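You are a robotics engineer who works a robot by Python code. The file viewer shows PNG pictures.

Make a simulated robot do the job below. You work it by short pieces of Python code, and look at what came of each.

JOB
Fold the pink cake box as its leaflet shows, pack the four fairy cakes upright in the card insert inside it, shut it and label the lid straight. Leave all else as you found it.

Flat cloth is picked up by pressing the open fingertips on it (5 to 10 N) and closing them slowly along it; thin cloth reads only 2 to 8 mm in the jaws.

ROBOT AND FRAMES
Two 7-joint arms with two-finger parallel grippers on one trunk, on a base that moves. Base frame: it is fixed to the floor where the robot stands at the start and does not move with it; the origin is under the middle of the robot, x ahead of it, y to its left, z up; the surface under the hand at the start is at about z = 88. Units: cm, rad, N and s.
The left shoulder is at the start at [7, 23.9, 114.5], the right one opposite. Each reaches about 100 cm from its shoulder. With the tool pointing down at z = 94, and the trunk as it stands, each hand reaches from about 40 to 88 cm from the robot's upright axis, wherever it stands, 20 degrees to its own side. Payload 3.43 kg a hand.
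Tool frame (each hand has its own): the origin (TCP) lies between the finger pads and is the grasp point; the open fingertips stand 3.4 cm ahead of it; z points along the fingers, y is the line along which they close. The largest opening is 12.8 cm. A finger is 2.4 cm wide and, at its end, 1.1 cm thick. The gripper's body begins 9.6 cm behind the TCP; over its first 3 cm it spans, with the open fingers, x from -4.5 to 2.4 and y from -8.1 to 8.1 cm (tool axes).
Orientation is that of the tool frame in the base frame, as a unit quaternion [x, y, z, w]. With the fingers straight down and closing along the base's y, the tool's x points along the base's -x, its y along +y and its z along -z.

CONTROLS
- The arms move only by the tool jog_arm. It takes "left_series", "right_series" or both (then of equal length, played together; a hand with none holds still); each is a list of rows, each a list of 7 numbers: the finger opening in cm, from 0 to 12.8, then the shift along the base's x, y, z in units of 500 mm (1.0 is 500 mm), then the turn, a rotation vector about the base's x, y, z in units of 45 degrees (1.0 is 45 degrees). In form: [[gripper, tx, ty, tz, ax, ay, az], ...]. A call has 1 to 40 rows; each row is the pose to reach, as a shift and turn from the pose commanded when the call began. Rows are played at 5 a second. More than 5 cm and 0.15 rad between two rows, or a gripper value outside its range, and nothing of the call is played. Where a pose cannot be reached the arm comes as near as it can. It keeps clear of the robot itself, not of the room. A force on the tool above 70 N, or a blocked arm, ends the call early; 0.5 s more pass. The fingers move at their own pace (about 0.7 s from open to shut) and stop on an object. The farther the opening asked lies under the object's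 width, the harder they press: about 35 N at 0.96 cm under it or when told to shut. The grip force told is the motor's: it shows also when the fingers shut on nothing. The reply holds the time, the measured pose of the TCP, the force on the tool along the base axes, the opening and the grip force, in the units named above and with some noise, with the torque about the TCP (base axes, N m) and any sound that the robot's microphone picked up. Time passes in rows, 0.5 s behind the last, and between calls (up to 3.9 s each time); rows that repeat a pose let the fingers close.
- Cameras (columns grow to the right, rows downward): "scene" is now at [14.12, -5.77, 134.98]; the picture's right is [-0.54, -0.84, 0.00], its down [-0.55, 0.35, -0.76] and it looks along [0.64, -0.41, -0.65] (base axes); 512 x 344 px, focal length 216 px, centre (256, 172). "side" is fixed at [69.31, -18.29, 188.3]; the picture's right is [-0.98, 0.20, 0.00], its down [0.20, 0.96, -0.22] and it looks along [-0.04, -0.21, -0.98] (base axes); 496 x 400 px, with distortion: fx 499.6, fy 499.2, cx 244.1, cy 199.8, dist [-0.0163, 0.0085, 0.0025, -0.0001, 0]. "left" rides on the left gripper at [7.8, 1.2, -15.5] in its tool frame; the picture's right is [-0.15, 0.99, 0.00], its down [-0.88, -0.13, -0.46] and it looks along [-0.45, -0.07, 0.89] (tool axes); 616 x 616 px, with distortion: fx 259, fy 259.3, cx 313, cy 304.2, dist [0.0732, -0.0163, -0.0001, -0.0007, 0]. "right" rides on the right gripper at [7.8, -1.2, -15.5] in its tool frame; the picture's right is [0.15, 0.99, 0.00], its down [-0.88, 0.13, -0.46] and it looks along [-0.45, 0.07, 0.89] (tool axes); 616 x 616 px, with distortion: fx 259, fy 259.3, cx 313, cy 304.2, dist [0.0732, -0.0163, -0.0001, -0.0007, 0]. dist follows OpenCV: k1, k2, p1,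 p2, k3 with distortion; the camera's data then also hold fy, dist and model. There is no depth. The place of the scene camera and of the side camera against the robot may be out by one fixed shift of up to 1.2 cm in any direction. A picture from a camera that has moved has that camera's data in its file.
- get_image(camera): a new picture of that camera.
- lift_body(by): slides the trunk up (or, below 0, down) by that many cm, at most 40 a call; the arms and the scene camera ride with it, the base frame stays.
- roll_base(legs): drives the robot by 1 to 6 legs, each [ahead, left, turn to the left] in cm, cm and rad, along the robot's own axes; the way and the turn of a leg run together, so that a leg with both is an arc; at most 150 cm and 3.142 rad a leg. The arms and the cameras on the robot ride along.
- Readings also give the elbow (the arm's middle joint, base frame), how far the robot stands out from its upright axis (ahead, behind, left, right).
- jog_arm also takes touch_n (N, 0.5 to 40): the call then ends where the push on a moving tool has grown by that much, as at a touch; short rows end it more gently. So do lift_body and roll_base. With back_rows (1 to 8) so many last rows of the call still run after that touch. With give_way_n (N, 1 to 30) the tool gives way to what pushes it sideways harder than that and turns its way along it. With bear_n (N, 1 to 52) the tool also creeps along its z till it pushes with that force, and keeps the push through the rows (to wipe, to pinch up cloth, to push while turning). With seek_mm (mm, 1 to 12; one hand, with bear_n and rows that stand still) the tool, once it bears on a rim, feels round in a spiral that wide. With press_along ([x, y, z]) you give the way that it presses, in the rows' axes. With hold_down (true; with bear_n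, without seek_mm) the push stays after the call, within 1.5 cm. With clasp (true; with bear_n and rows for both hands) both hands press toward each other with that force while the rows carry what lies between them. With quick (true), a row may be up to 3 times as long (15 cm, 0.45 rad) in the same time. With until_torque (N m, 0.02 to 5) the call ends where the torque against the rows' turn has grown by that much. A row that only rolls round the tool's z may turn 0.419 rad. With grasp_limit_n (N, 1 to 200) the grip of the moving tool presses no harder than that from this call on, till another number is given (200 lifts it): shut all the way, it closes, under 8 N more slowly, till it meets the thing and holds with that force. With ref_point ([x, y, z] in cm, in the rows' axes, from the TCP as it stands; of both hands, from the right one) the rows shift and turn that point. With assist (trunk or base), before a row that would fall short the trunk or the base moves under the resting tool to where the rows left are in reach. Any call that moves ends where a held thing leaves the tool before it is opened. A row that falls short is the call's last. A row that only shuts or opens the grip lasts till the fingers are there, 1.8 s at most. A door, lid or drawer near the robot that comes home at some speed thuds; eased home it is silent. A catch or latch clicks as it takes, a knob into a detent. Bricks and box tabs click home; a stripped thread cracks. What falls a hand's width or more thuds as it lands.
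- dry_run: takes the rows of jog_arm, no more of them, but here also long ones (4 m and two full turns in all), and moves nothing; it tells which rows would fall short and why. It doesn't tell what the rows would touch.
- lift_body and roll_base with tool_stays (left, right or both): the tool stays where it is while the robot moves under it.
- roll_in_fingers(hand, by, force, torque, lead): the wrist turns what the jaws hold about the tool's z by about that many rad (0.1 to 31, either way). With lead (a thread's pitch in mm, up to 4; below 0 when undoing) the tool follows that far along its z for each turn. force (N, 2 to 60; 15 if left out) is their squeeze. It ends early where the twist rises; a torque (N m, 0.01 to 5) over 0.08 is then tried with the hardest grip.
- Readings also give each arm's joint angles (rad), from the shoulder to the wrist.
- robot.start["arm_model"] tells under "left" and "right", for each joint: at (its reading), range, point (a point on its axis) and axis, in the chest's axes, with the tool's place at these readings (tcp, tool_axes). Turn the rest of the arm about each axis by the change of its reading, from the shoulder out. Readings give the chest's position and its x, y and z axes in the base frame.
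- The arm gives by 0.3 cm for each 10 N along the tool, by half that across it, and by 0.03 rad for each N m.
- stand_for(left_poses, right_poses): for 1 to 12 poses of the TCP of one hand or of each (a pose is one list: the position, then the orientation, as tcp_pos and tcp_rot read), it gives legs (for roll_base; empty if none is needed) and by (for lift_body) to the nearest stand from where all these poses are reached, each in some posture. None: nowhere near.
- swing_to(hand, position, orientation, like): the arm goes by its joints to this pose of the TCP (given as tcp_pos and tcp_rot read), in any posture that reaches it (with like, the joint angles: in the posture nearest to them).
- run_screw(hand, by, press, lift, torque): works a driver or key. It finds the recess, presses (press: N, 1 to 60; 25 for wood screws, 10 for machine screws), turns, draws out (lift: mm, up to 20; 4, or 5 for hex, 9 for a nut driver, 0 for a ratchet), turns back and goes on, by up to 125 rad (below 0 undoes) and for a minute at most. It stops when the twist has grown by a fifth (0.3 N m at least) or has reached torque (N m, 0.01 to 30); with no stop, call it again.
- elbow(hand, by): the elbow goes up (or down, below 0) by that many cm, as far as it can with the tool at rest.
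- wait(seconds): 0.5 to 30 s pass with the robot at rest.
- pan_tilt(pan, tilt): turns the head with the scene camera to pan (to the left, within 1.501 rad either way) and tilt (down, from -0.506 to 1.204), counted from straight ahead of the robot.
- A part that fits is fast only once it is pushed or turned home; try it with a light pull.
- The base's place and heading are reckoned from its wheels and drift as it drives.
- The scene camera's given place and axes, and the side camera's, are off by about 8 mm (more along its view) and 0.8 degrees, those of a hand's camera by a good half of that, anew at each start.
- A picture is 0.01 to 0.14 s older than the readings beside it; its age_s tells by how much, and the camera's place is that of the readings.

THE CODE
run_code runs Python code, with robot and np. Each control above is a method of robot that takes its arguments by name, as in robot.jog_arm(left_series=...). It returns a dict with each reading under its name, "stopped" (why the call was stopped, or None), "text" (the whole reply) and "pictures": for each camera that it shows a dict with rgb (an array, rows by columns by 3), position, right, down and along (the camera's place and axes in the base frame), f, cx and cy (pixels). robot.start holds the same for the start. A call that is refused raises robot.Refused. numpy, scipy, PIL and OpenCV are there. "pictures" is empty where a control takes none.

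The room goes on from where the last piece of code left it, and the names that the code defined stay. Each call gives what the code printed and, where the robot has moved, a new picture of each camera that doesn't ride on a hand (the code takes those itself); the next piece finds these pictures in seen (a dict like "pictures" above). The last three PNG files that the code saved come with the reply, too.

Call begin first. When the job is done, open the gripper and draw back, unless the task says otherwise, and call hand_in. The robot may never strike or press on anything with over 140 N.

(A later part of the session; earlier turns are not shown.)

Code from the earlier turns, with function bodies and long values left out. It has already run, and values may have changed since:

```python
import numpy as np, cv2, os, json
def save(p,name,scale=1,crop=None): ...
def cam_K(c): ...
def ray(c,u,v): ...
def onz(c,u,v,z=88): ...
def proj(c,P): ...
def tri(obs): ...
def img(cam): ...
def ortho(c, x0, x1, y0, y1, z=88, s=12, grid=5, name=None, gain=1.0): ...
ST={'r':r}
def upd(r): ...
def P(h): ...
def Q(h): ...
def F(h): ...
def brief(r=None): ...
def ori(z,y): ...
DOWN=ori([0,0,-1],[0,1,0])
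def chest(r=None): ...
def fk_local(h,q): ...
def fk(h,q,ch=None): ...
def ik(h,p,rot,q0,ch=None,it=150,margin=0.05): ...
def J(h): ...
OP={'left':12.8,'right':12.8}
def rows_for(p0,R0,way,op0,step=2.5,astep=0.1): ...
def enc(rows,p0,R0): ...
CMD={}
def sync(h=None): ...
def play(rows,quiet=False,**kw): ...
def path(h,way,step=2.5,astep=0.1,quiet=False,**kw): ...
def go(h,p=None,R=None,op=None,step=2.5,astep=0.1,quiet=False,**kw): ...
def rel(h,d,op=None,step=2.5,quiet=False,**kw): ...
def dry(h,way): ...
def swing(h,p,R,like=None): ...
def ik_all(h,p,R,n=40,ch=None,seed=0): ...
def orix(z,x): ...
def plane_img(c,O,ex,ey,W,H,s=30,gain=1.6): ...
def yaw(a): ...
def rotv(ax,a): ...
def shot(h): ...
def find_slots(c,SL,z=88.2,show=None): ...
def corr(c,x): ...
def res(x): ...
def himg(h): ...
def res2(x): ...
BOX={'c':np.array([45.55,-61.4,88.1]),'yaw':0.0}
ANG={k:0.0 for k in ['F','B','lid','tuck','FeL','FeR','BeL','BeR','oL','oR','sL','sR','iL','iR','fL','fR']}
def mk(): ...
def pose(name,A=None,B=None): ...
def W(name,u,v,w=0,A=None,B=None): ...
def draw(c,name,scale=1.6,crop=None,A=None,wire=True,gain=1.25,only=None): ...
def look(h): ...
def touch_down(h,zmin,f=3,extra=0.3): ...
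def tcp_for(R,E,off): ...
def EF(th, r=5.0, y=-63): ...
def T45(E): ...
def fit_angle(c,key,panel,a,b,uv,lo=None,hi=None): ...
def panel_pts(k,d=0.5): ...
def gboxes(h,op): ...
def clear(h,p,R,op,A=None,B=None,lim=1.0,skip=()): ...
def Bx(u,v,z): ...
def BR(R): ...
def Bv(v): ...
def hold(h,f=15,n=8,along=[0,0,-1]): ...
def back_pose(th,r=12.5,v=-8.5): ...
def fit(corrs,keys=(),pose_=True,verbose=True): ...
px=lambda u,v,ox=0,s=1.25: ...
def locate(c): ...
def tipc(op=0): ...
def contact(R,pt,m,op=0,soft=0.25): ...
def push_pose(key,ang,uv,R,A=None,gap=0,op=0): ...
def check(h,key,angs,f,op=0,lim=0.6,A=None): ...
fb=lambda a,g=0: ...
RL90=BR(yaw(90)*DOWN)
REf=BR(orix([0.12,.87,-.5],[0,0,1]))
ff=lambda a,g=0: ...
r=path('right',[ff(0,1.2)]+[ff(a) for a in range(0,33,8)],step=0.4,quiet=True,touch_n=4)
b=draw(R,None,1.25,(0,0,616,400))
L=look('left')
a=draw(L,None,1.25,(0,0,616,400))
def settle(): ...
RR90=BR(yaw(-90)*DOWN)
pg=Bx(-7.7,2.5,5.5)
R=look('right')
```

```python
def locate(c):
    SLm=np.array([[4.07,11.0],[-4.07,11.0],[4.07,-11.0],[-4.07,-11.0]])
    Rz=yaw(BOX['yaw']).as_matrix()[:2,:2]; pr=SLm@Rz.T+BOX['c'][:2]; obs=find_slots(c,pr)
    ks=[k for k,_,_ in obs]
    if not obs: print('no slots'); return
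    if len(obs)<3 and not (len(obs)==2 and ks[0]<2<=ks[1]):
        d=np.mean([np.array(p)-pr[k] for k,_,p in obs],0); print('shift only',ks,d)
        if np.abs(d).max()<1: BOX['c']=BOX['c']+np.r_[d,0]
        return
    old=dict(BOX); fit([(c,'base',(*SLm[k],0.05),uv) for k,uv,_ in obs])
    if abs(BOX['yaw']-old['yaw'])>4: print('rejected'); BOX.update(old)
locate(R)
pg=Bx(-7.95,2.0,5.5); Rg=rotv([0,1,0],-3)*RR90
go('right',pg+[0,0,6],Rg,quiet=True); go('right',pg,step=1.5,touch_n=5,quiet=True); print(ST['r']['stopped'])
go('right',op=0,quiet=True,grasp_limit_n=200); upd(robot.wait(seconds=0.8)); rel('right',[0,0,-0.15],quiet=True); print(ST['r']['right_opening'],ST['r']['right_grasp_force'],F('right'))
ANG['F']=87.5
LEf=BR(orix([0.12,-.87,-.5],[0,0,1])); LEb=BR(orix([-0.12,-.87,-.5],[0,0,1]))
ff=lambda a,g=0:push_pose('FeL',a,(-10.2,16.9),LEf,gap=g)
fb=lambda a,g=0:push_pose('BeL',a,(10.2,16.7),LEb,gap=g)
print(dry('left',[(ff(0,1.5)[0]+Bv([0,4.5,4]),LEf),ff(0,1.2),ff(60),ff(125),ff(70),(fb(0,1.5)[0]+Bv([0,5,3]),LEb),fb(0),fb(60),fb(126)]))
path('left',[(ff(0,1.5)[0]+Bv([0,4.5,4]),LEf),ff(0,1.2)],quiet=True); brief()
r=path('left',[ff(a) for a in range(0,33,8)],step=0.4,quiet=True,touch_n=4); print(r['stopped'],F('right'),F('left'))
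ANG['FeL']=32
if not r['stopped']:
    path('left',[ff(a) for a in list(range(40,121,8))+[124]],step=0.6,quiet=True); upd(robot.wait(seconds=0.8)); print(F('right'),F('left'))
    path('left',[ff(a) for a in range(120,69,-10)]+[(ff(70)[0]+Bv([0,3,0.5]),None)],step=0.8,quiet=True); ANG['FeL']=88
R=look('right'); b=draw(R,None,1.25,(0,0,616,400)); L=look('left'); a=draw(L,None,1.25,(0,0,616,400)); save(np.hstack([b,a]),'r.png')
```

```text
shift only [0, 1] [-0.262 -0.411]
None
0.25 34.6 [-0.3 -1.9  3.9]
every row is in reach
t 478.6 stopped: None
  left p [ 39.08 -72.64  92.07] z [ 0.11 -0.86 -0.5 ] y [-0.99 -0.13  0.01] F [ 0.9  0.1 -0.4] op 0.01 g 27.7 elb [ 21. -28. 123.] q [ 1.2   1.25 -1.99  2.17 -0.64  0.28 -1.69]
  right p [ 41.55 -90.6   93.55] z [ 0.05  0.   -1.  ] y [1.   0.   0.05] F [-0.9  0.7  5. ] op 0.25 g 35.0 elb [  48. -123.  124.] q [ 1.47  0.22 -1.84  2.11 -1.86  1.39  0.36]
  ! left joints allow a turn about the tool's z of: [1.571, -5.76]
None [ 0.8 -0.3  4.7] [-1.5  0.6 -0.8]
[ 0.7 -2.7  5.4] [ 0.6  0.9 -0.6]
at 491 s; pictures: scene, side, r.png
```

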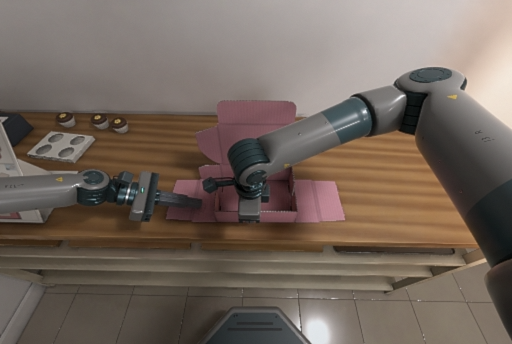

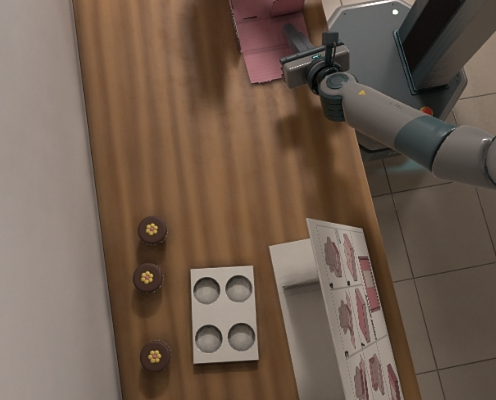

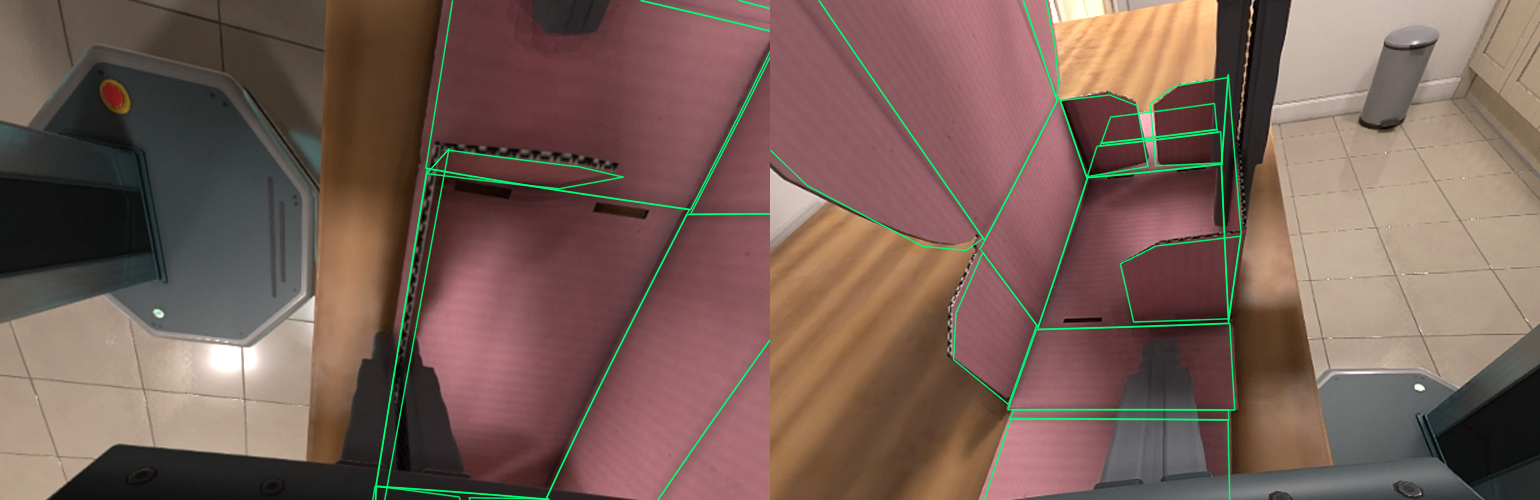

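```python
check('left','BeL',(0,30,90,128),fb)
path('left',[(CMD['left'][0]+Bv([0,6,2.5]),None),(fb(0,1.8)[0]+Bv([0,4.5,2.5]),LEb),fb(0,1.5)],quiet=True); print(ST['r']['left_elbow'])
r=path('left',[fb(a) for a in range(0,33,8)],step=0.4,quiet=True,touch_n=4); print(r['stopped'],F('right'),F('left'))
ANG['BeL']=32
if not r['stopped']:
    path('left',[fb(a) for a in list(range(40,121,8))+[125]],step=0.6,quiet=True); upd(robot.wait(seconds=0.8)); print(F('right'),F('left'))
    path('left',[fb(a) for a in range(120,69,-10)]+[(fb(70)[0]+Bv([0,3,0.5]),None)],step=0.8,quiet=True); ANG['BeL']=88
R=look('right'); b=draw(R,None,1.25,(0,0,616,400)); L=look('left'); a=draw(L,None,1.25,(0,0,616,400)); save(np.hstack([b,a]),'r.png')
```

```text
BeL 0 [('tip+', 'BeL', -0.1)]
BeL 30 [('tip+', 'BeL', -0.05), ('tip+', 'oL', 0.46), ('tip-', 'oL', 0.47)]
BeL 90 [('tip+', 'BeL', 0.18), ('tip-', 'BeL', 0.06), ('tip+', 'oL', 0.54), ('tip-', 'oL', 0.52)]
BeL 128 [('tip+', 'base', 0.55), ('tip-', 'base', 0.57), ('tip-', 'BeL', 0.0)]
[36.48, -39.19, 119.4]
None [ 0.  -0.6  5.6] [1.  0.2 0.1]
[-0.4 -0.3  6.6] [ 0.6  1.5 -0.3]
at 508 s; pictures: scene, side, r.png
```

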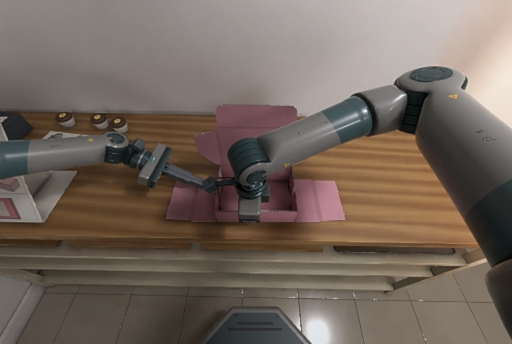

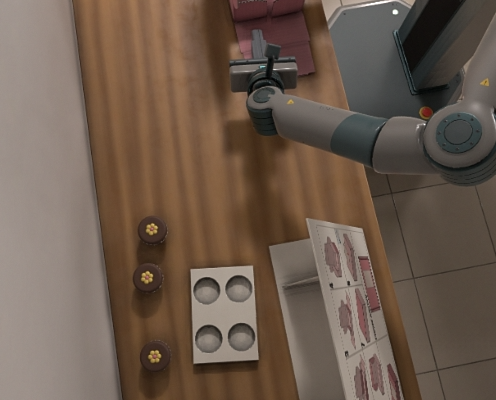

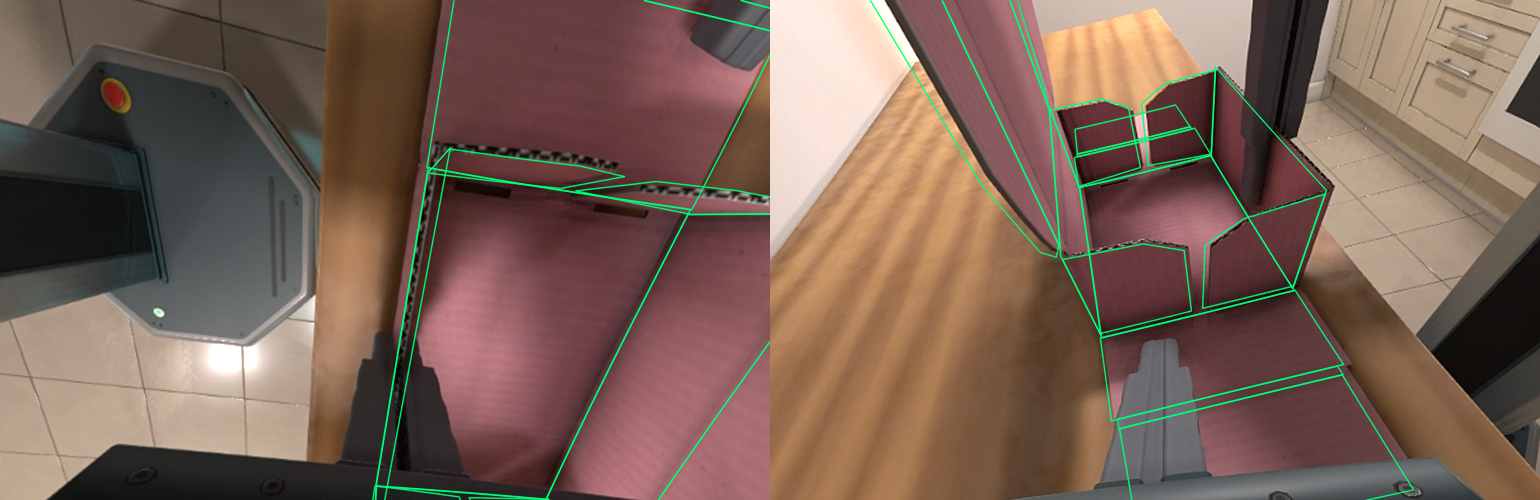

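```python
path('left',[(CMD['left'][0]+Bv([0,5,6]),None)],quiet=True)
p0,R0=CMD['right']
go('right',p0+[0,-12,0.25],step=1,quiet=True); BOX['c']=BOX['c']+[0,-12,0]; pR,RR=CMD['right']
go('right',pR+[0,0,4],rotv([1,0,0],9)*RR,step=0.6,astep=0.03,quiet=True)
LU=BR(orix([0.1,-.935,-.34],[0,0,1]))
pU0=tcp_for(LU,Bx(-1,29.5,0.7),[-1.2,0,3.4])
way=[(pU0+[0,0,6],LU),(pU0,LU)]; print(dry('left',way))
path('left',way,quiet=True); brief()
L=look('left'); draw(L,'l.png',1.3,(0,0,616,400),wire=False)
```

```text
every row is in reach
t 515.7 stopped: None
  left p [ 48.4  -72.47  91.14] z [ 0.1  -0.94 -0.34] y [-0.99 -0.11  0.  ] F [-0.3 -0.2  0.3] op 0.01 g 27.4 elb [ 25. -32. 118.] q [ 1.03  1.11 -1.74  1.81 -0.23  0.59 -2.05]
  right p [  41.38 -102.82   97.6 ] z [ 0.05  0.16 -0.99] y [ 1.   -0.01  0.05] F [-0.1 -0.1 -0.6] op 0.27 g 34.9 elb [  42. -140.  127.] q [ 1.52  0.65 -1.82  2.36 -1.88  1.26  0.19]
  ! left joints allow a turn about the tool's z of: [1.571, -5.76]
at 516 s; pictures: scene, side, l.png
```

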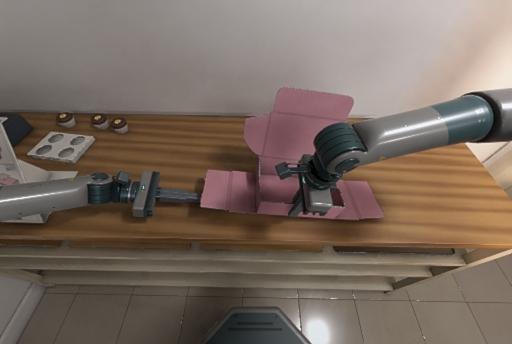

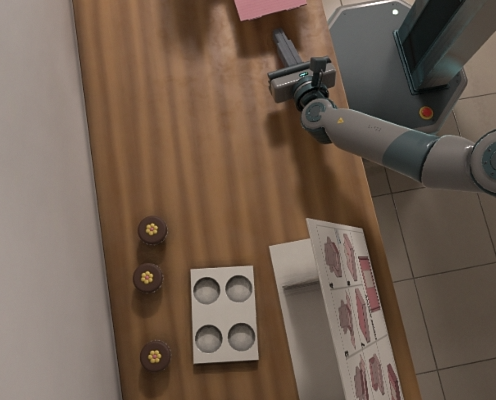

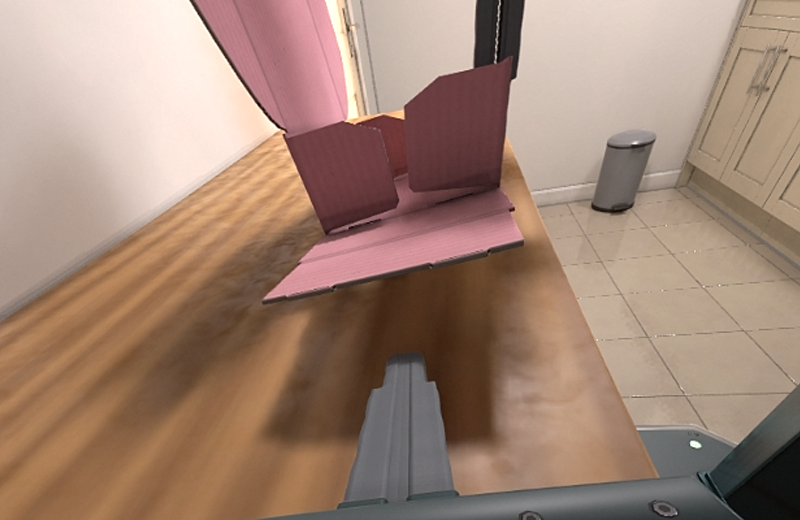

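```python
pU1=tcp_for(LU,Bx(-1,19.5,0.7),[-1.2,0,3.4])
go('left',pU1,step=1,quiet=True)
go('right',pR+[0,0,-0.25],RR,step=0.5,astep=0.03,quiet=True); upd(robot.wait(seconds=0.6)); print(F('left'),F('right'))
fo=lambda a,g=0:push_pose('oL',a,(-1,17.3),LU,gap=g)
r=path('left',[fo(a) for a in range(35,61,5)],step=0.5,quiet=True,touch_n=8); upd(robot.wait(seconds=0.6)); brief()
ANG['oL']=60
R=look('right'); b=draw(R,None,1.25,(0,0,616,400)); L=look('left'); a=draw(L,None,1.25,(0,0,616,400)); save(np.hstack([b,a]),'r.png')
```

```text
[-0.4  0.6 -1. ] [-0.2 -0.9  3.1]
t 523.1 stopped: None
  left p [ 48.39 -82.8   91.24] z [ 0.1  -0.93 -0.34] y [-0.99 -0.11  0.  ] F [ 0.1  0.2 -1.4] op 0.01 g 27.3 elb [ 30. -35. 116.] q [ 1.09  0.95 -1.79  1.92 -0.27  0.33 -1.95]
  right p [  41.61 -102.85   93.5 ] z [ 0.05  0.01 -1.  ] y [ 1.   -0.01  0.05] F [-0.8 -0.7  0.6] op 0.27 g 35.1 elb [  45. -135.  125.] q [ 1.5   0.53 -1.89  2.3  -1.91  1.35  0.26]
at 524 s; pictures: scene, side, r.png
```

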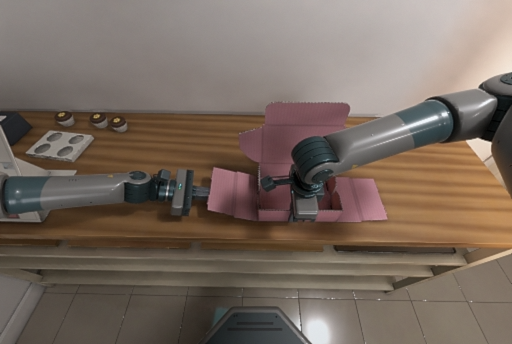

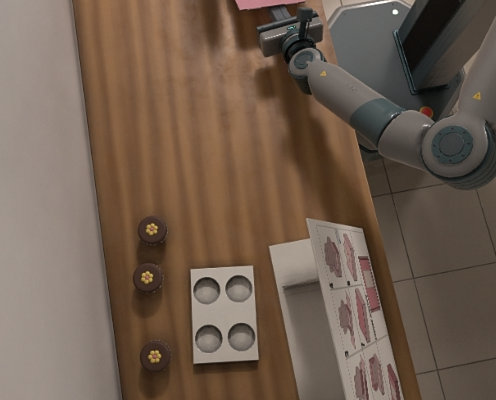

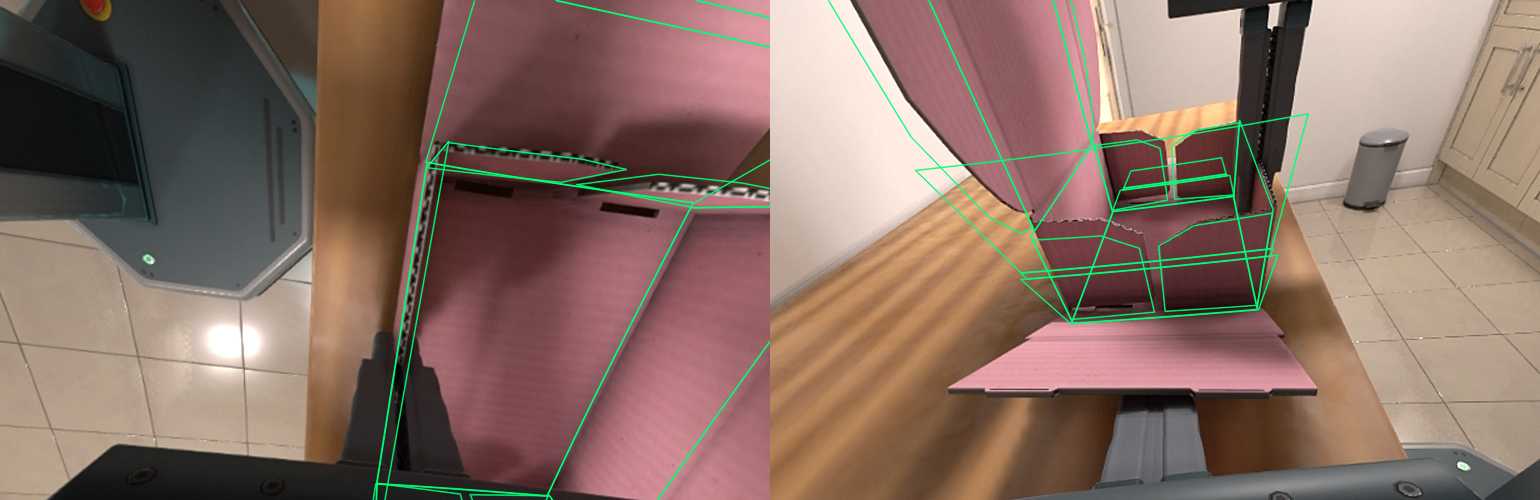

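```python
print(r['text']); print(fo(35)[0],fo(60)[0],CMD['left'][0],BOX)
```

```text
time: 522.5
left_tcp_pos: [48.35, -82.75, 91.27]
left_tcp_rot: [0.611, -0.546, 0.426, 0.384]
left_wrist_force: [0.5, -0.3, -2.0]
left_moment: [0.04, 0.0, 0.02]
left_opening: 0.01
left_grasp_force: 27.0
left_joint angles: [1.086, 0.953, -1.791, 1.918, -0.276, 0.33, -1.95]
left_elbow: [30.47, -35.18, 116.09]
right_tcp_pos: [41.44, -102.75, 93.62]
right_tcp_rot: [0.71, 0.704, 0.022, 0.014]
right_wrist_force: [-0.2, 0.2, 1.3]
right_moment: [0.33, -0.03, 0.03]
right_opening: 0.27
right_grasp_force: 35.3
right_joint angles: [1.503, 0.534, -1.892, 2.302, -1.915, 1.351, 0.255]
right_elbow: [44.44, -135.71, 125.72]
left joints allow a turn about the tool's z of: [1.745, -6.109]
trunk travel left (down, up): [-77.3, 16.7]
robot x, y, heading: [-0.61, -92.4, -0.006]
stands out: [54.7, 29.9, 65.0, 50.6]
chest position: [-0.31, -92.07, 129.31]
chest axes: [[1.0, -0.0044, -0.0037], [0.0044, 1.0, -0.001], [0.0037, 0.001, 1.0]]
head pan, tilt: [0.0, 0.901]
stopped in row 4 (left hand): the force on the tool changed by as much as was asked; the commanded pose now lies on the row's line, as far along as the tool got
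[ 48.576 -84.495  91.346] [ 48.679 -86.25   93.084] [ 48.35 -82.75  91.27] {'c': array([  49.737, -104.411,   88.15 ]), 'yaw': 0}
at 524 s; pictures: none, as the robot has not moved
```

```python
sync('left')
for d in ([0,0.2,0.5],[0,0,0.5],[0,-0.2,0.5],[0,-0.4,0.4],[0,-0.5,0.3],[0,-0.5,0.3]):
    r=rel('left',d,step=0.2,quiet=True,touch_n=8); print(P('left'),F('left'),F('right'),r['right_moment'],r['stopped'] is not None)
    if r['stopped'] or np.linalg.norm(F('left'))>7: break
ANG['oL']=45
R=look('right'); b=draw(R,None,1.25,(0,0,616,400)); L=look('left'); a=draw(L,None,1.25,(0,0,616,400)); save(np.hstack([b,a]),'r.png')
```

```text
[ 48.44 -82.63  91.79] [ 0.  -1.5 -2. ] [-0.5  0.6  0.3] [0.38, -0.05, -0.05] False
[ 48.5  -82.62  92.3 ] [ 0.3  0.2 -0.3] [-0.4 -0.4  1. ] [0.3, 0.0, -0.02] False
[ 48.48 -82.77  92.68] [-0.6  1.2 -1.4] [ 0.1 -0.4  0.9] [0.3, 0.02, -0.03] False
[ 48.49 -83.26  93.19] [ 0.4  0.7 -1.5] [ 0.  -1.2  0.3] [0.26, -0.02, -0.09] False
[ 48.35 -83.68  93.46] [ 1.   1.6 -0.9] [-0.3 -1.9  0.8] [0.19, 0.03, -0.04] False
[ 48.49 -84.24  93.82] [ 0.1  2.4 -1.5] [ 0.6 -0.5  0.7] [0.21, -0.03, -0.09] False
at 532 s; pictures: scene, side, r.png
```

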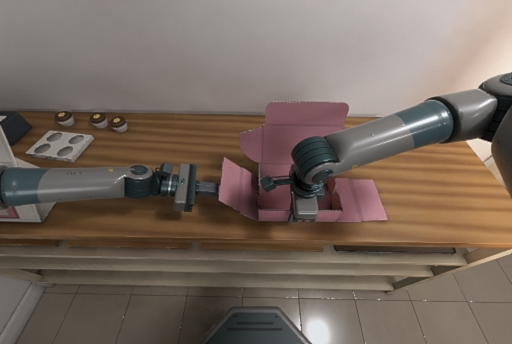

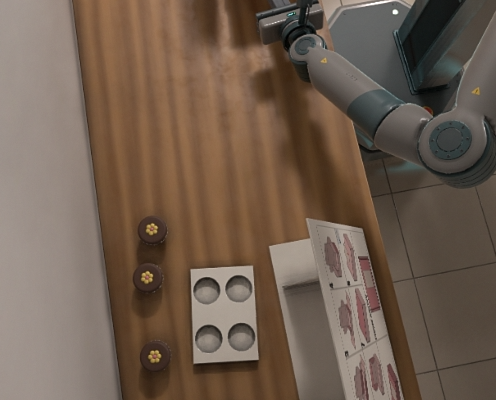

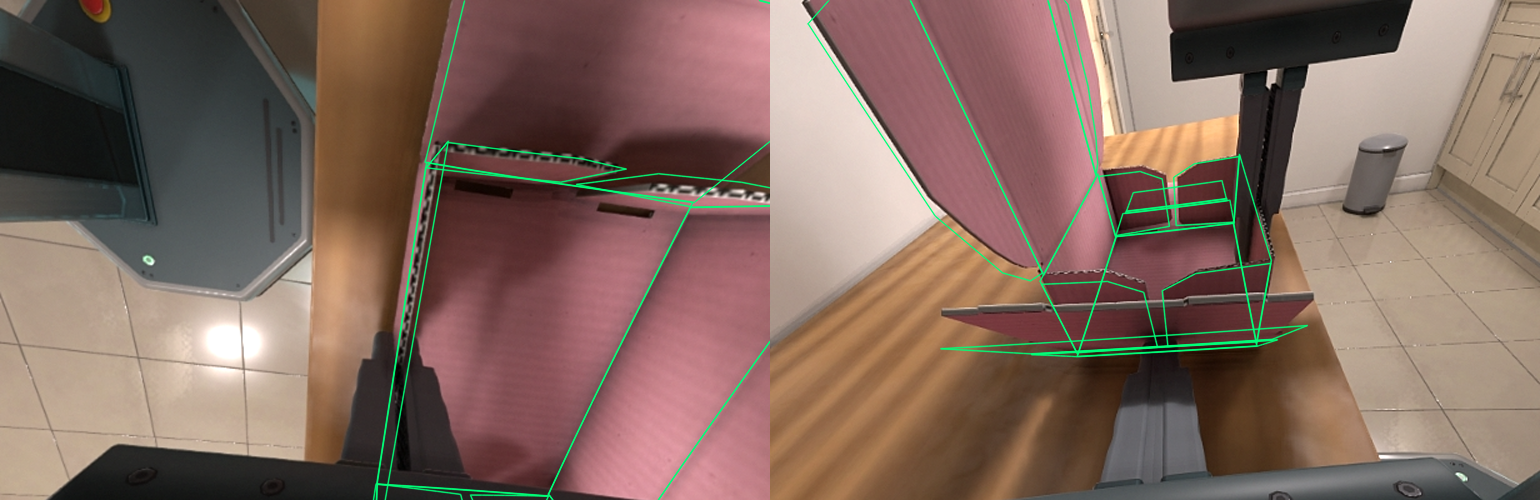

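```python
def fo(a,r=9.0,g=0,R=None,s=1,u=-1):
    R=R or LU; t=np.radians(a); d=np.array([0,s*np.cos(t),np.sin(t)]); m=np.array([0,s*np.sin(t),-np.cos(t)])
    return contact(R,Bx(*(np.array([u,s*11.55,0.15])+r*d+(0.15+g)*m)),Bv(m)),R
for a,rr in ((52,8.5),(62,9),(72,9),(82,9),(88,9),(92,9),(95,9)):
    r=path('left',[fo(a,rr)],step=0.4,quiet=True,touch_n=8); print(a,P('left'),F('left'),F('right'),r['right_moment'],r['stopped'] is not None)
    if r['stopped'] or np.linalg.norm(F('left'))>7: break
ANG.update(oL=90,sL=10,iL=5)
R=look('right'); b=draw(R,None,1.25,(0,0,616,400)); L=look('left'); a=draw(L,None,1.25,(0,0,616,400)); save(np.hstack([b,a]),'r.png')
```

```text
52 [ 48.79 -84.01  94.83] [-1.2  1.2 -0.6] [ 0.  -0.9  1. ] [0.3, -0.01, -0.08] False
62 [ 48.81 -84.88  96.02] [ 0.   0.5 -1.3] [-0.2 -0.8  0.4] [0.25, -0.01, -0.06] False
72 [ 48.76 -86.23  96.64] [ 0.3  1.6 -1.2] [-0.4 -1.   0.8] [0.24, -0.02, -0.01] False
82 [ 48.78 -87.92  97.17] [-0.3  1.  -1.3] [-0.2 -1.6  0.3] [0.23, 0.04, -0.12] False
88 [ 48.73 -88.83  97.21] [1.2 0.6 0.1] [-0.7 -1.   0.3] [0.2, 0.02, -0.01] False
92 [ 48.71 -89.35  97.34] [ 0.5  3.3 -1.9] [-0.5 -2.4  0.4] [0.26, -0.01, -0.1] False
95 [ 48.85 -89.76  97.28] [ 0.3  4.7 -1.8] [-0.7 -5.3  0.5] [0.31, -0.01, -0.25] False
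at 541 s; pictures: scene, side, r.png
```

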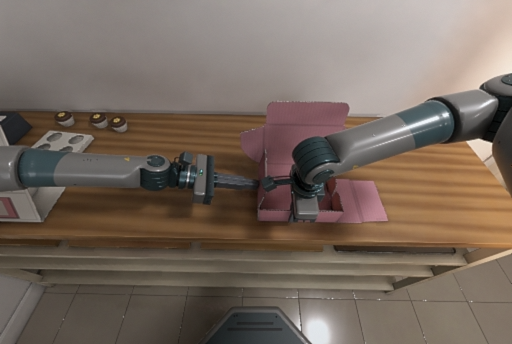

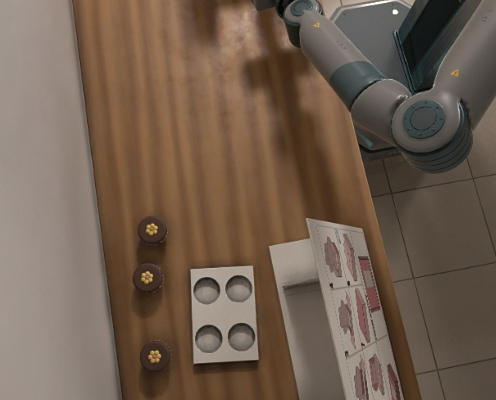

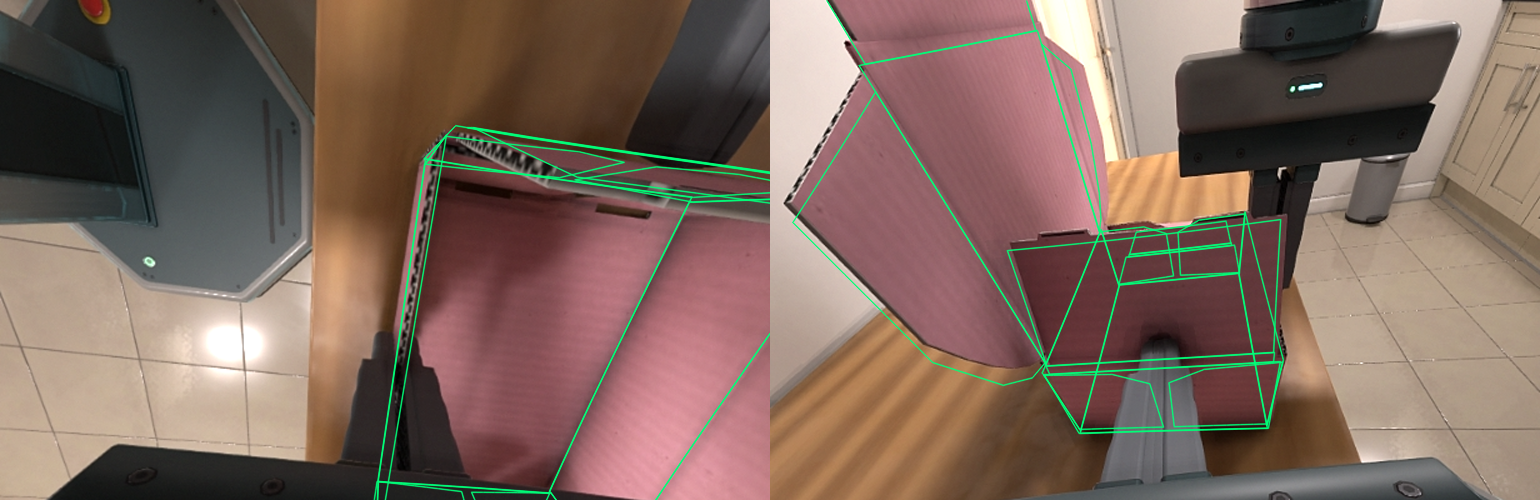

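```python
path('left',[fo(a,9) for a in (88,75,62,50)]+[(fo(50)[0]+[0,5,1],None)],step=0.8,quiet=True)
ANG.update(oL=60,sL=0,iL=0)
go('right',op=3,quiet=True); upd(robot.wait(seconds=0.6)); ANG['F']=89
path('right',[(CMD['right'][0]+[0,0,10],None),(Bx(-5,-16,18),BR(orix([0,.5,-.85],[0,0,1])),0)],quiet=True); settle()
LH=BR(orix([0,-.5,-.866],[0,-1,0])); pg=Bx(-7.8,4,5.5)
print(clear('left',pg,LH,3,lim=1.5))
path('left',[(CMD['left'][0]+[0,3,14],None),(pg-LH.apply([0,0,13]),LH,3)],quiet=True); settle()
L=look('left'); locate(L); R=look('right'); b=draw(R,None,1.25,(0,0,616,400));  a=draw(L,None,1.25,(0,0,616,400)); save(np.hstack([b,a]),'r.png'); brief()
```

```text
[('tip+', 'F', 1.31), ('tip-', 'F', 1.31), ('fin+', 'F', 1.3), ('fin-', 'F', 1.37)]
shift only [0] [ 0.05  -0.354]
t 557.0 stopped: None
  left p [ 41.91 -93.9  104.7 ] z [ 0.   -0.51 -0.86] y [-1. -0. -0.] F [ 0.4 -0.4  0.8] op 2.98 g 0.1 elb [ 44. -48. 125.] q [ 1.44  0.57 -1.56  2.31 -1.8   1.08  0.2 ]
  right p [  44.23 -120.7   106.09] z [ 0.    0.52 -0.85] y [ 1.   -0.01 -0.  ] F [-0.2 -1.  -0.2] op 0.0 g 27.0 elb [  20. -157.  129.] q [ 1.51  1.31 -1.61  2.2  -1.26  1.09 -0.78]
at 557 s; pictures: scene, side, r.png
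```

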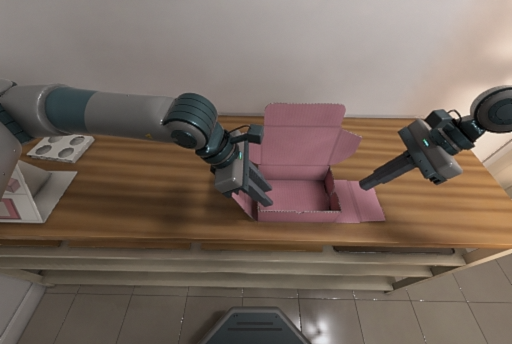

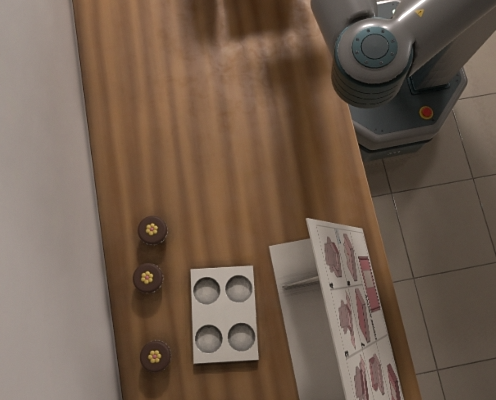

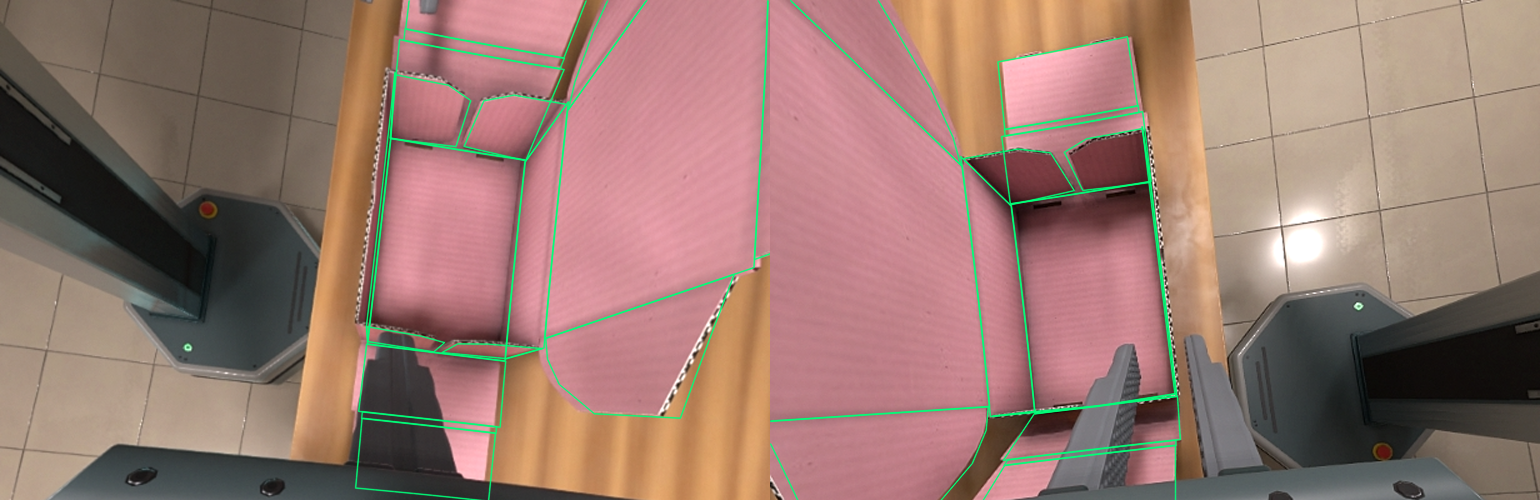

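```python
pg=Bx(-7.9,4,5.5); ANG['F']=88
go('left',pg-LH.apply([0,0,7]),quiet=True); r=go('left',pg,step=1.2,touch_n=5,quiet=True); print(r['stopped'])
go('left',op=0,quiet=True,grasp_limit_n=200); upd(robot.wait(seconds=0.8)); print(ST['r']['left_opening'],ST['r']['left_grasp_force'],F('left'))
pL,RL=CMD['left']
go('left',pL+[0,0,3.5],rotv([1,0,0],-9)*RL,step=0.6,astep=0.03,quiet=True)
RU=BR(orix([0.1,.935,-.34],[0,0,1]))
pU0=tcp_for(RU,Bx(-1,-29.5,0.7),[-1.2,0,3.4]); pU1=tcp_for(RU,Bx(-1,-21.5,0.7),[-1.2,0,3.4])
way=[(pU0+[0,0,12],RU),(pU0,RU)]; t=dry('right',way+[(pU1,RU),fo(90,9,R=RU,s=-1)]); print(t)
if 'every' in t:
    path('right',way,quiet=True)
    R=look('right'); draw(R,'r.png',1.1,(0,0,616,400),wire=False)
```

```text
None
0.25 35.4 [-0.9 -0.8  0.6]
every row is in reach
at 569 s; pictures: scene, side, r.png
```

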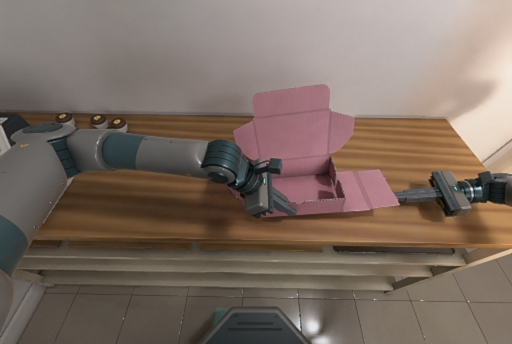

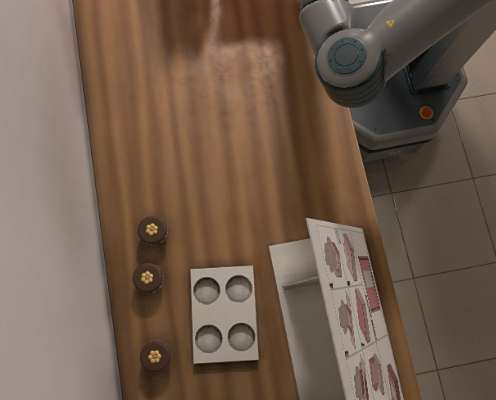

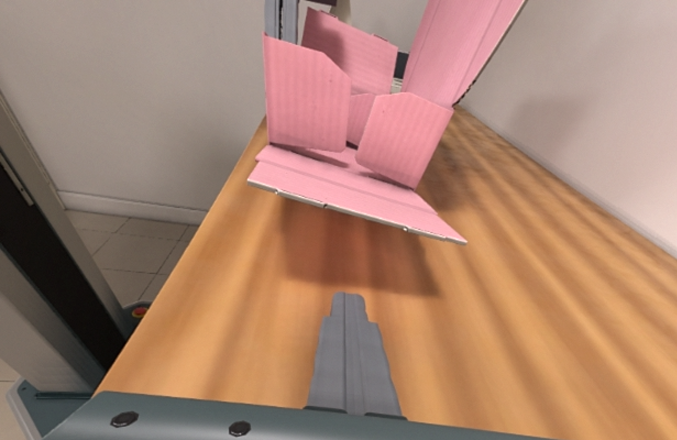

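```python
go('right',pU1,step=1,quiet=True)
go('left',pL+[0,0,-0.1],RL,step=0.5,astep=0.03,quiet=True); upd(robot.wait(seconds=0.6)); print(F('left'),F('right'))
for a,rr in ((25,9.6),(35,9.5),(48,9.5),(62,9.5),(72,9.5),(82,9.5),(88,9.5),(92,9.5),(95,9.5)):
    r=path('right',[fo(a,rr,R=RU,s=-1)],step=0.4,quiet=True,touch_n=8); print(a,P('right'),F('right'),F('left'),r['stopped'] is not None)
    if r['stopped'] or np.linalg.norm(F('right'))>4.5: break
ANG.update(oR=90,sR=10,iR=5)
R=look('right'); b=draw(R,None,1.25,(0,0,616,400)); L=look('left'); a=draw(L,None,1.25,(0,0,616,400)); save(np.hstack([b,a]),'r.png')
```

```text
[-0.5 -0.1  2.5] [-0.4 -0.3 -1. ]
25 [  48.67 -128.74   92.13] [ 0.4 -0.6 -1.2] [-0.6 -0.4  2.4] False
35 [  48.91 -127.78   93.58] [-0.4 -0.6 -1.6] [-0.5 -0.6  3. ] False
48 [  48.92 -126.56   95.3 ] [ 0.4 -2.3 -0.9] [0.  1.8 3.6] False
62 [  48.99 -124.52   96.58] [ 0.1 -0.7 -0.9] [-0.1  2.   3.3] False
72 [  48.9  -123.04   97.17] [ 0.1 -1.  -1. ] [0.9 1.4 1.9] False
82 [  48.94 -121.49   97.69] [-0.3 -1.8 -0.1] [0.3 1.5 1.7] False
88 [  49.01 -120.51   98.06] [-0.6 -0.8  0. ] [ 0.4 -0.7  2.8] False
92 [  49.06 -119.85   97.94] [-0.5 -0.7  1.2] [0.8 0.1 3.1] False
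95 [  49.   -119.31   97.96] [ 0.3 -2.1  0.5] [-0.7 -0.2  4. ] False
at 587 s; pictures: scene, side, r.png
```

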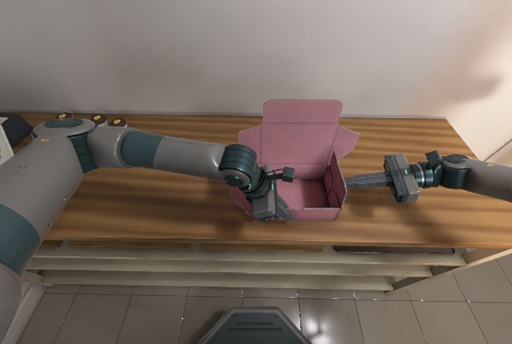

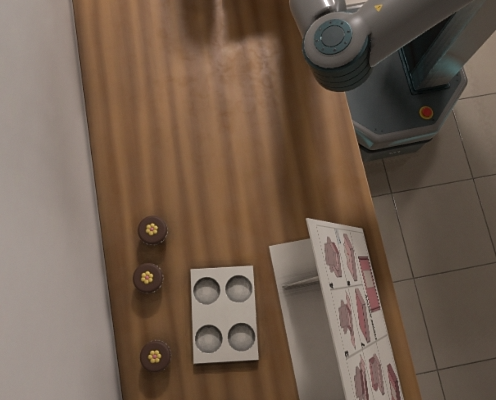

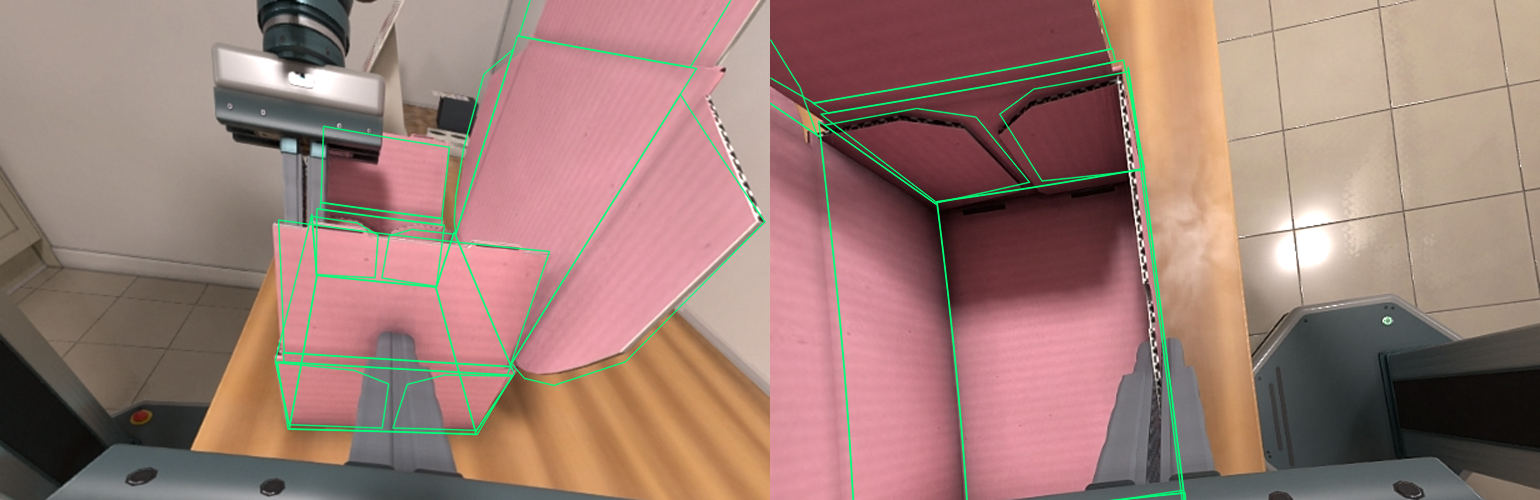

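```python
def gg(pl,Rl,ol,pr,Rr,orr):
    best=(99,None,None); g=np.linspace(0,1,5); G=np.array([[a,b,c] for a in g for b in g for c in g])
    for (h1,p1,R1,o1),(h2,p2,R2,o2) in ((('left',pl,Rl,ol),('right',pr,Rr,orr)),(('right',pr,Rr,orr),('left',pl,Rl,ol))):
        for n1,(lo,hi) in gboxes(h1,o1).items():
            X=R2.inv().apply(R1.apply(np.array(lo)+G*(np.array(hi)-lo))+p1-p2)
            for n2,(l2,h2_) in gboxes(h2,o2).items():
                q=np.maximum(np.array(l2)-X,X-np.array(h2_)); d=(np.linalg.norm(np.maximum(q,0),axis=1)+np.minimum(q.max(1),0)).min()
                if d<best[0]: best=(round(float(d),1),h1+n1,n2)
    return best
def roll_state(psi,s):
    n='L' if s>0 else 'R'; a=min(0.6*psi,90); return dict(ANG,**{'o'+n:90,'s'+n:a,'i'+n:psi-a})
def roll_pose(psi,s,uc=-0.6,d=4.5,gap=0.0):
    n='L' if s>0 else 'R'; A=roll_state(psi,s)
    al=np.radians(np.interp(psi,[0,30,60,90,120,150,180],[62,56,44,27,13,4,0]))
    z=np.array([0,-s*np.sin(al),-np.cos(al)]); e=np.array([0,-s*np.cos(al),np.sin(al)])
    R=BR(orix(z,[-1,0,0])); z=Bv(z); e=Bv(e)
    C=W('i'+n,uc,s*(19.6+d),-0.15,A); m=-pose('i'+n,A)[0][:,2]
    pc=C-(e*0.9 if e@m<0 else 0)*min(1,abs(e@m)*3)   # pad-side corner of inner finger
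    vin=s*(yaw(-BOX['yaw']).apply(pc-np.r_[BOX['c'][:2],0])[1])
    op=(11.72+gap-vin)/np.cos(al)
    if psi<60: op=max(op,np.interp(psi,[0,60],[6.5,6.0]))
    return pc-e*op/2-z*3.35,R,float(op)
for psi in (0,30,60,90,120,150,170,180):
    p,R_,op=roll_pose(psi,-1); print(psi,p,round(op,2),clear('right',p,R_,op,roll_state(psi,-1),lim=0.5),gg(P('left'),Q('left'),0.3,p,R_,op))
p0,R0,o0=roll_pose(0,-1)
way=[fo(55,9.5,R=RU,s=-1),(fo(55,9.5,R=RU,s=-1)[0]+[0,-6,4],RU),(p0+[0,-9,0],R0,6.5)]+[roll_pose(a,-1) for a in range(0,181,30)]
print(dry('right',way))
```

```text
0 [  49.187 -121.371   98.608] 6.5 [('tip+', 'iR', -0.06)] (16.6, 'righttip+', 'fin-')
30 [  49.187 -118.609   99.264] 6.25 [('tip+', 'iR', -0.1)] (14.0, 'righttip+', 'fin-')
60 [  49.187 -116.61    98.73 ] 6.12 [('tip-', 'FeR', -0.0), ('tip-', 'BeR', 0.04), ('tip-', 'oR', 0.06), ('tip+', 'iR', 0.01)] (11.4, 'leftfin-', 'tip+')
90 [  49.187 -115.388   97.712] 5.88 [('tip-', 'FeR', 0.01), ('tip-', 'BeR', 0.0), ('tip-', 'oR', 0.05), ('tip+', 'iR', 0.05)] (9.8, 'righttip+', 'tip-')
120 [  49.187 -114.835   96.305] 4.93 [('tip-', 'FeR', 0.0), ('tip-', 'BeR', 0.03), ('tip-', 'oR', 0.02), ('tip+', 'iR', 0.08)] (8.1, 'rightbody2', 'cam')
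150 [  49.187 -115.094   94.906] 3.26 [('tip-', 'FeR', 0.01), ('tip-', 'BeR', 0.01), ('tip-', 'oR', 0.02), ('tip-', 'sR', 0.3), ('tip+', 'iR', 0.09)] (6.4, 'leftcam', 'body2')
170 [  49.187 -115.663   94.423] 1.8 [('tip-', 'FeR', 0.02), ('tip-', 'BeR', 0.02), ('tip-', 'oR', 0.02), ('fin-', 'oR', 0.14), ('tip-', 'sR', 0.12), ('fin-', 'sR', 0.14), ('tip+', 'iR', 0.04)] (6.3, 'leftcam', 'body2')
180 [  49.187 -115.975   94.35 ] 1.02 [('tip-', 'FeR', 0.02), ('tip-', 'BeR', 0.02), ('tip-', 'oR', 0.02), ('fin-', 'oR', 0.03), ('tip+', 'sR', -0.0), ('tip-', 'sR', 0.02), ('fin+', 'sR', 0.01), ('fin-', 'sR', 0.03), ('tip+', 'iR', 0.0), ('fin+', 'iR', 0.01)] (6.2, 'leftcam', 'body2')
every row is in reach
at 587 s; pictures: scene, side
```

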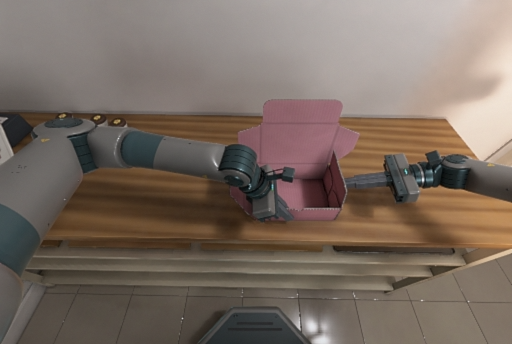

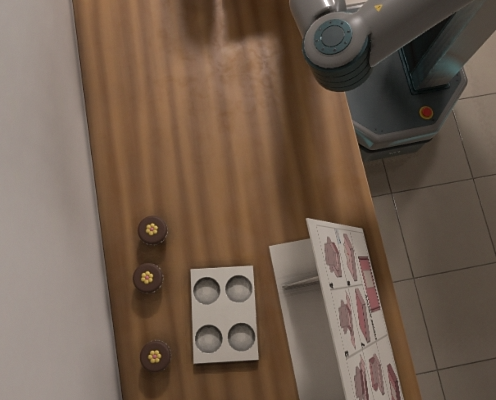

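```python
path('right',[fo(a,9.5,R=RU,s=-1) for a in (85,70,55)]+[(fo(55,9.5,R=RU,s=-1)[0]+[0,-6,4],RU),(p0+[0,-10,-1.5],R0,6.5)],step=1.2,quiet=True)
upd(robot.wait(seconds=0.5)); sync('right')
path('right',[(p0+[0,-6.5,-1.5],R0),(p0+[0,-3,-0.4],R0),(p0,R0)],step=0.6,quiet=True); print(F('right'),F('left'),J('right'))
def do_roll(h,s,psis,lim=9,**kw):
    o='left' if h=='right' else 'right'
    for psi in psis:
        p,R_,op=roll_pose(psi,s,**kw)
        if abs(op-OP[h])<0.32: op=OP[h]
        r=go(h,p,R_,op,step=0.35,astep=0.04,quiet=True,touch_n=lim+3)
        snd=[l for l in r['text'].split('\n') if 'sound' in l or 'click' in l or 'heard' in l]
        print(psi,P(h),ST['r'][h+'_opening'],ST['r'][h+'_grasp_force'],F(h),F(o),r['stopped'] is not None,snd)
        ANG.update(roll_state(psi,s))
        if r['stopped'] or np.linalg.norm(F(h))>lim: return False
    return True
do_roll('right',-1,range(10,91,10))
R=look('right'); b=draw(R,None,1.25,(0,0,616,400)); L=look('left'); a=draw(L,None,1.25,(0,0,616,400)); save(np.hstack([b,a]),'r.png')
```

```text
[ 0.2 -0.6  0.6] [0.4 0.1 1.2] [ 0.257  0.873 -0.18   1.782 -1.196  1.447 -2.791]
10 [  49.27 -120.6    98.81] 6.54 0.0 [-0.5 -0.3  0.7] [0.2 1.2 0.6] False []
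20 [  49.15 -119.64   99.18] 6.51 0.2 [-0.5 -1.8 -1.6] [-0.5  1.8  1.2] False []
30 [  49.18 -118.67   99.39] 6.51 0.0 [ 0.4 -1.8 -0.8] [0.3 1.6 0.7] False []
40 [  49.18 -117.86   99.45] 6.11 0.0 [ 0.2 -1.9 -1.7] [0.2 3.3 3. ] False []
50 [  49.21 -117.14   99.27] 6.09 0.0 [-0.3 -1.7  1.3] [-0.6  3.   2. ] False []
60 [  49.18 -116.62   98.93] 6.16 0.6 [-0.6 -1.1  2.3] [1.2 0.9 1.5] False []
70 [  49.27 -116.11   98.51] 6.17 1.1 [-0.4  0.1  2.4] [ 1.5 -0.9  2.6] False []
80 [  49.27 -115.69   98.3 ] 6.16 0.4 [ 0.1 -0.9  2.2] [ 0.6 -0.4  2.5] False []
90 [  49.12 -115.44   98.05] 6.16 0.8 [-0.8  0.5  1.6] [ 0.9 -0.5  2.2] False []
at 609 s; pictures: scene, side, r.png
```

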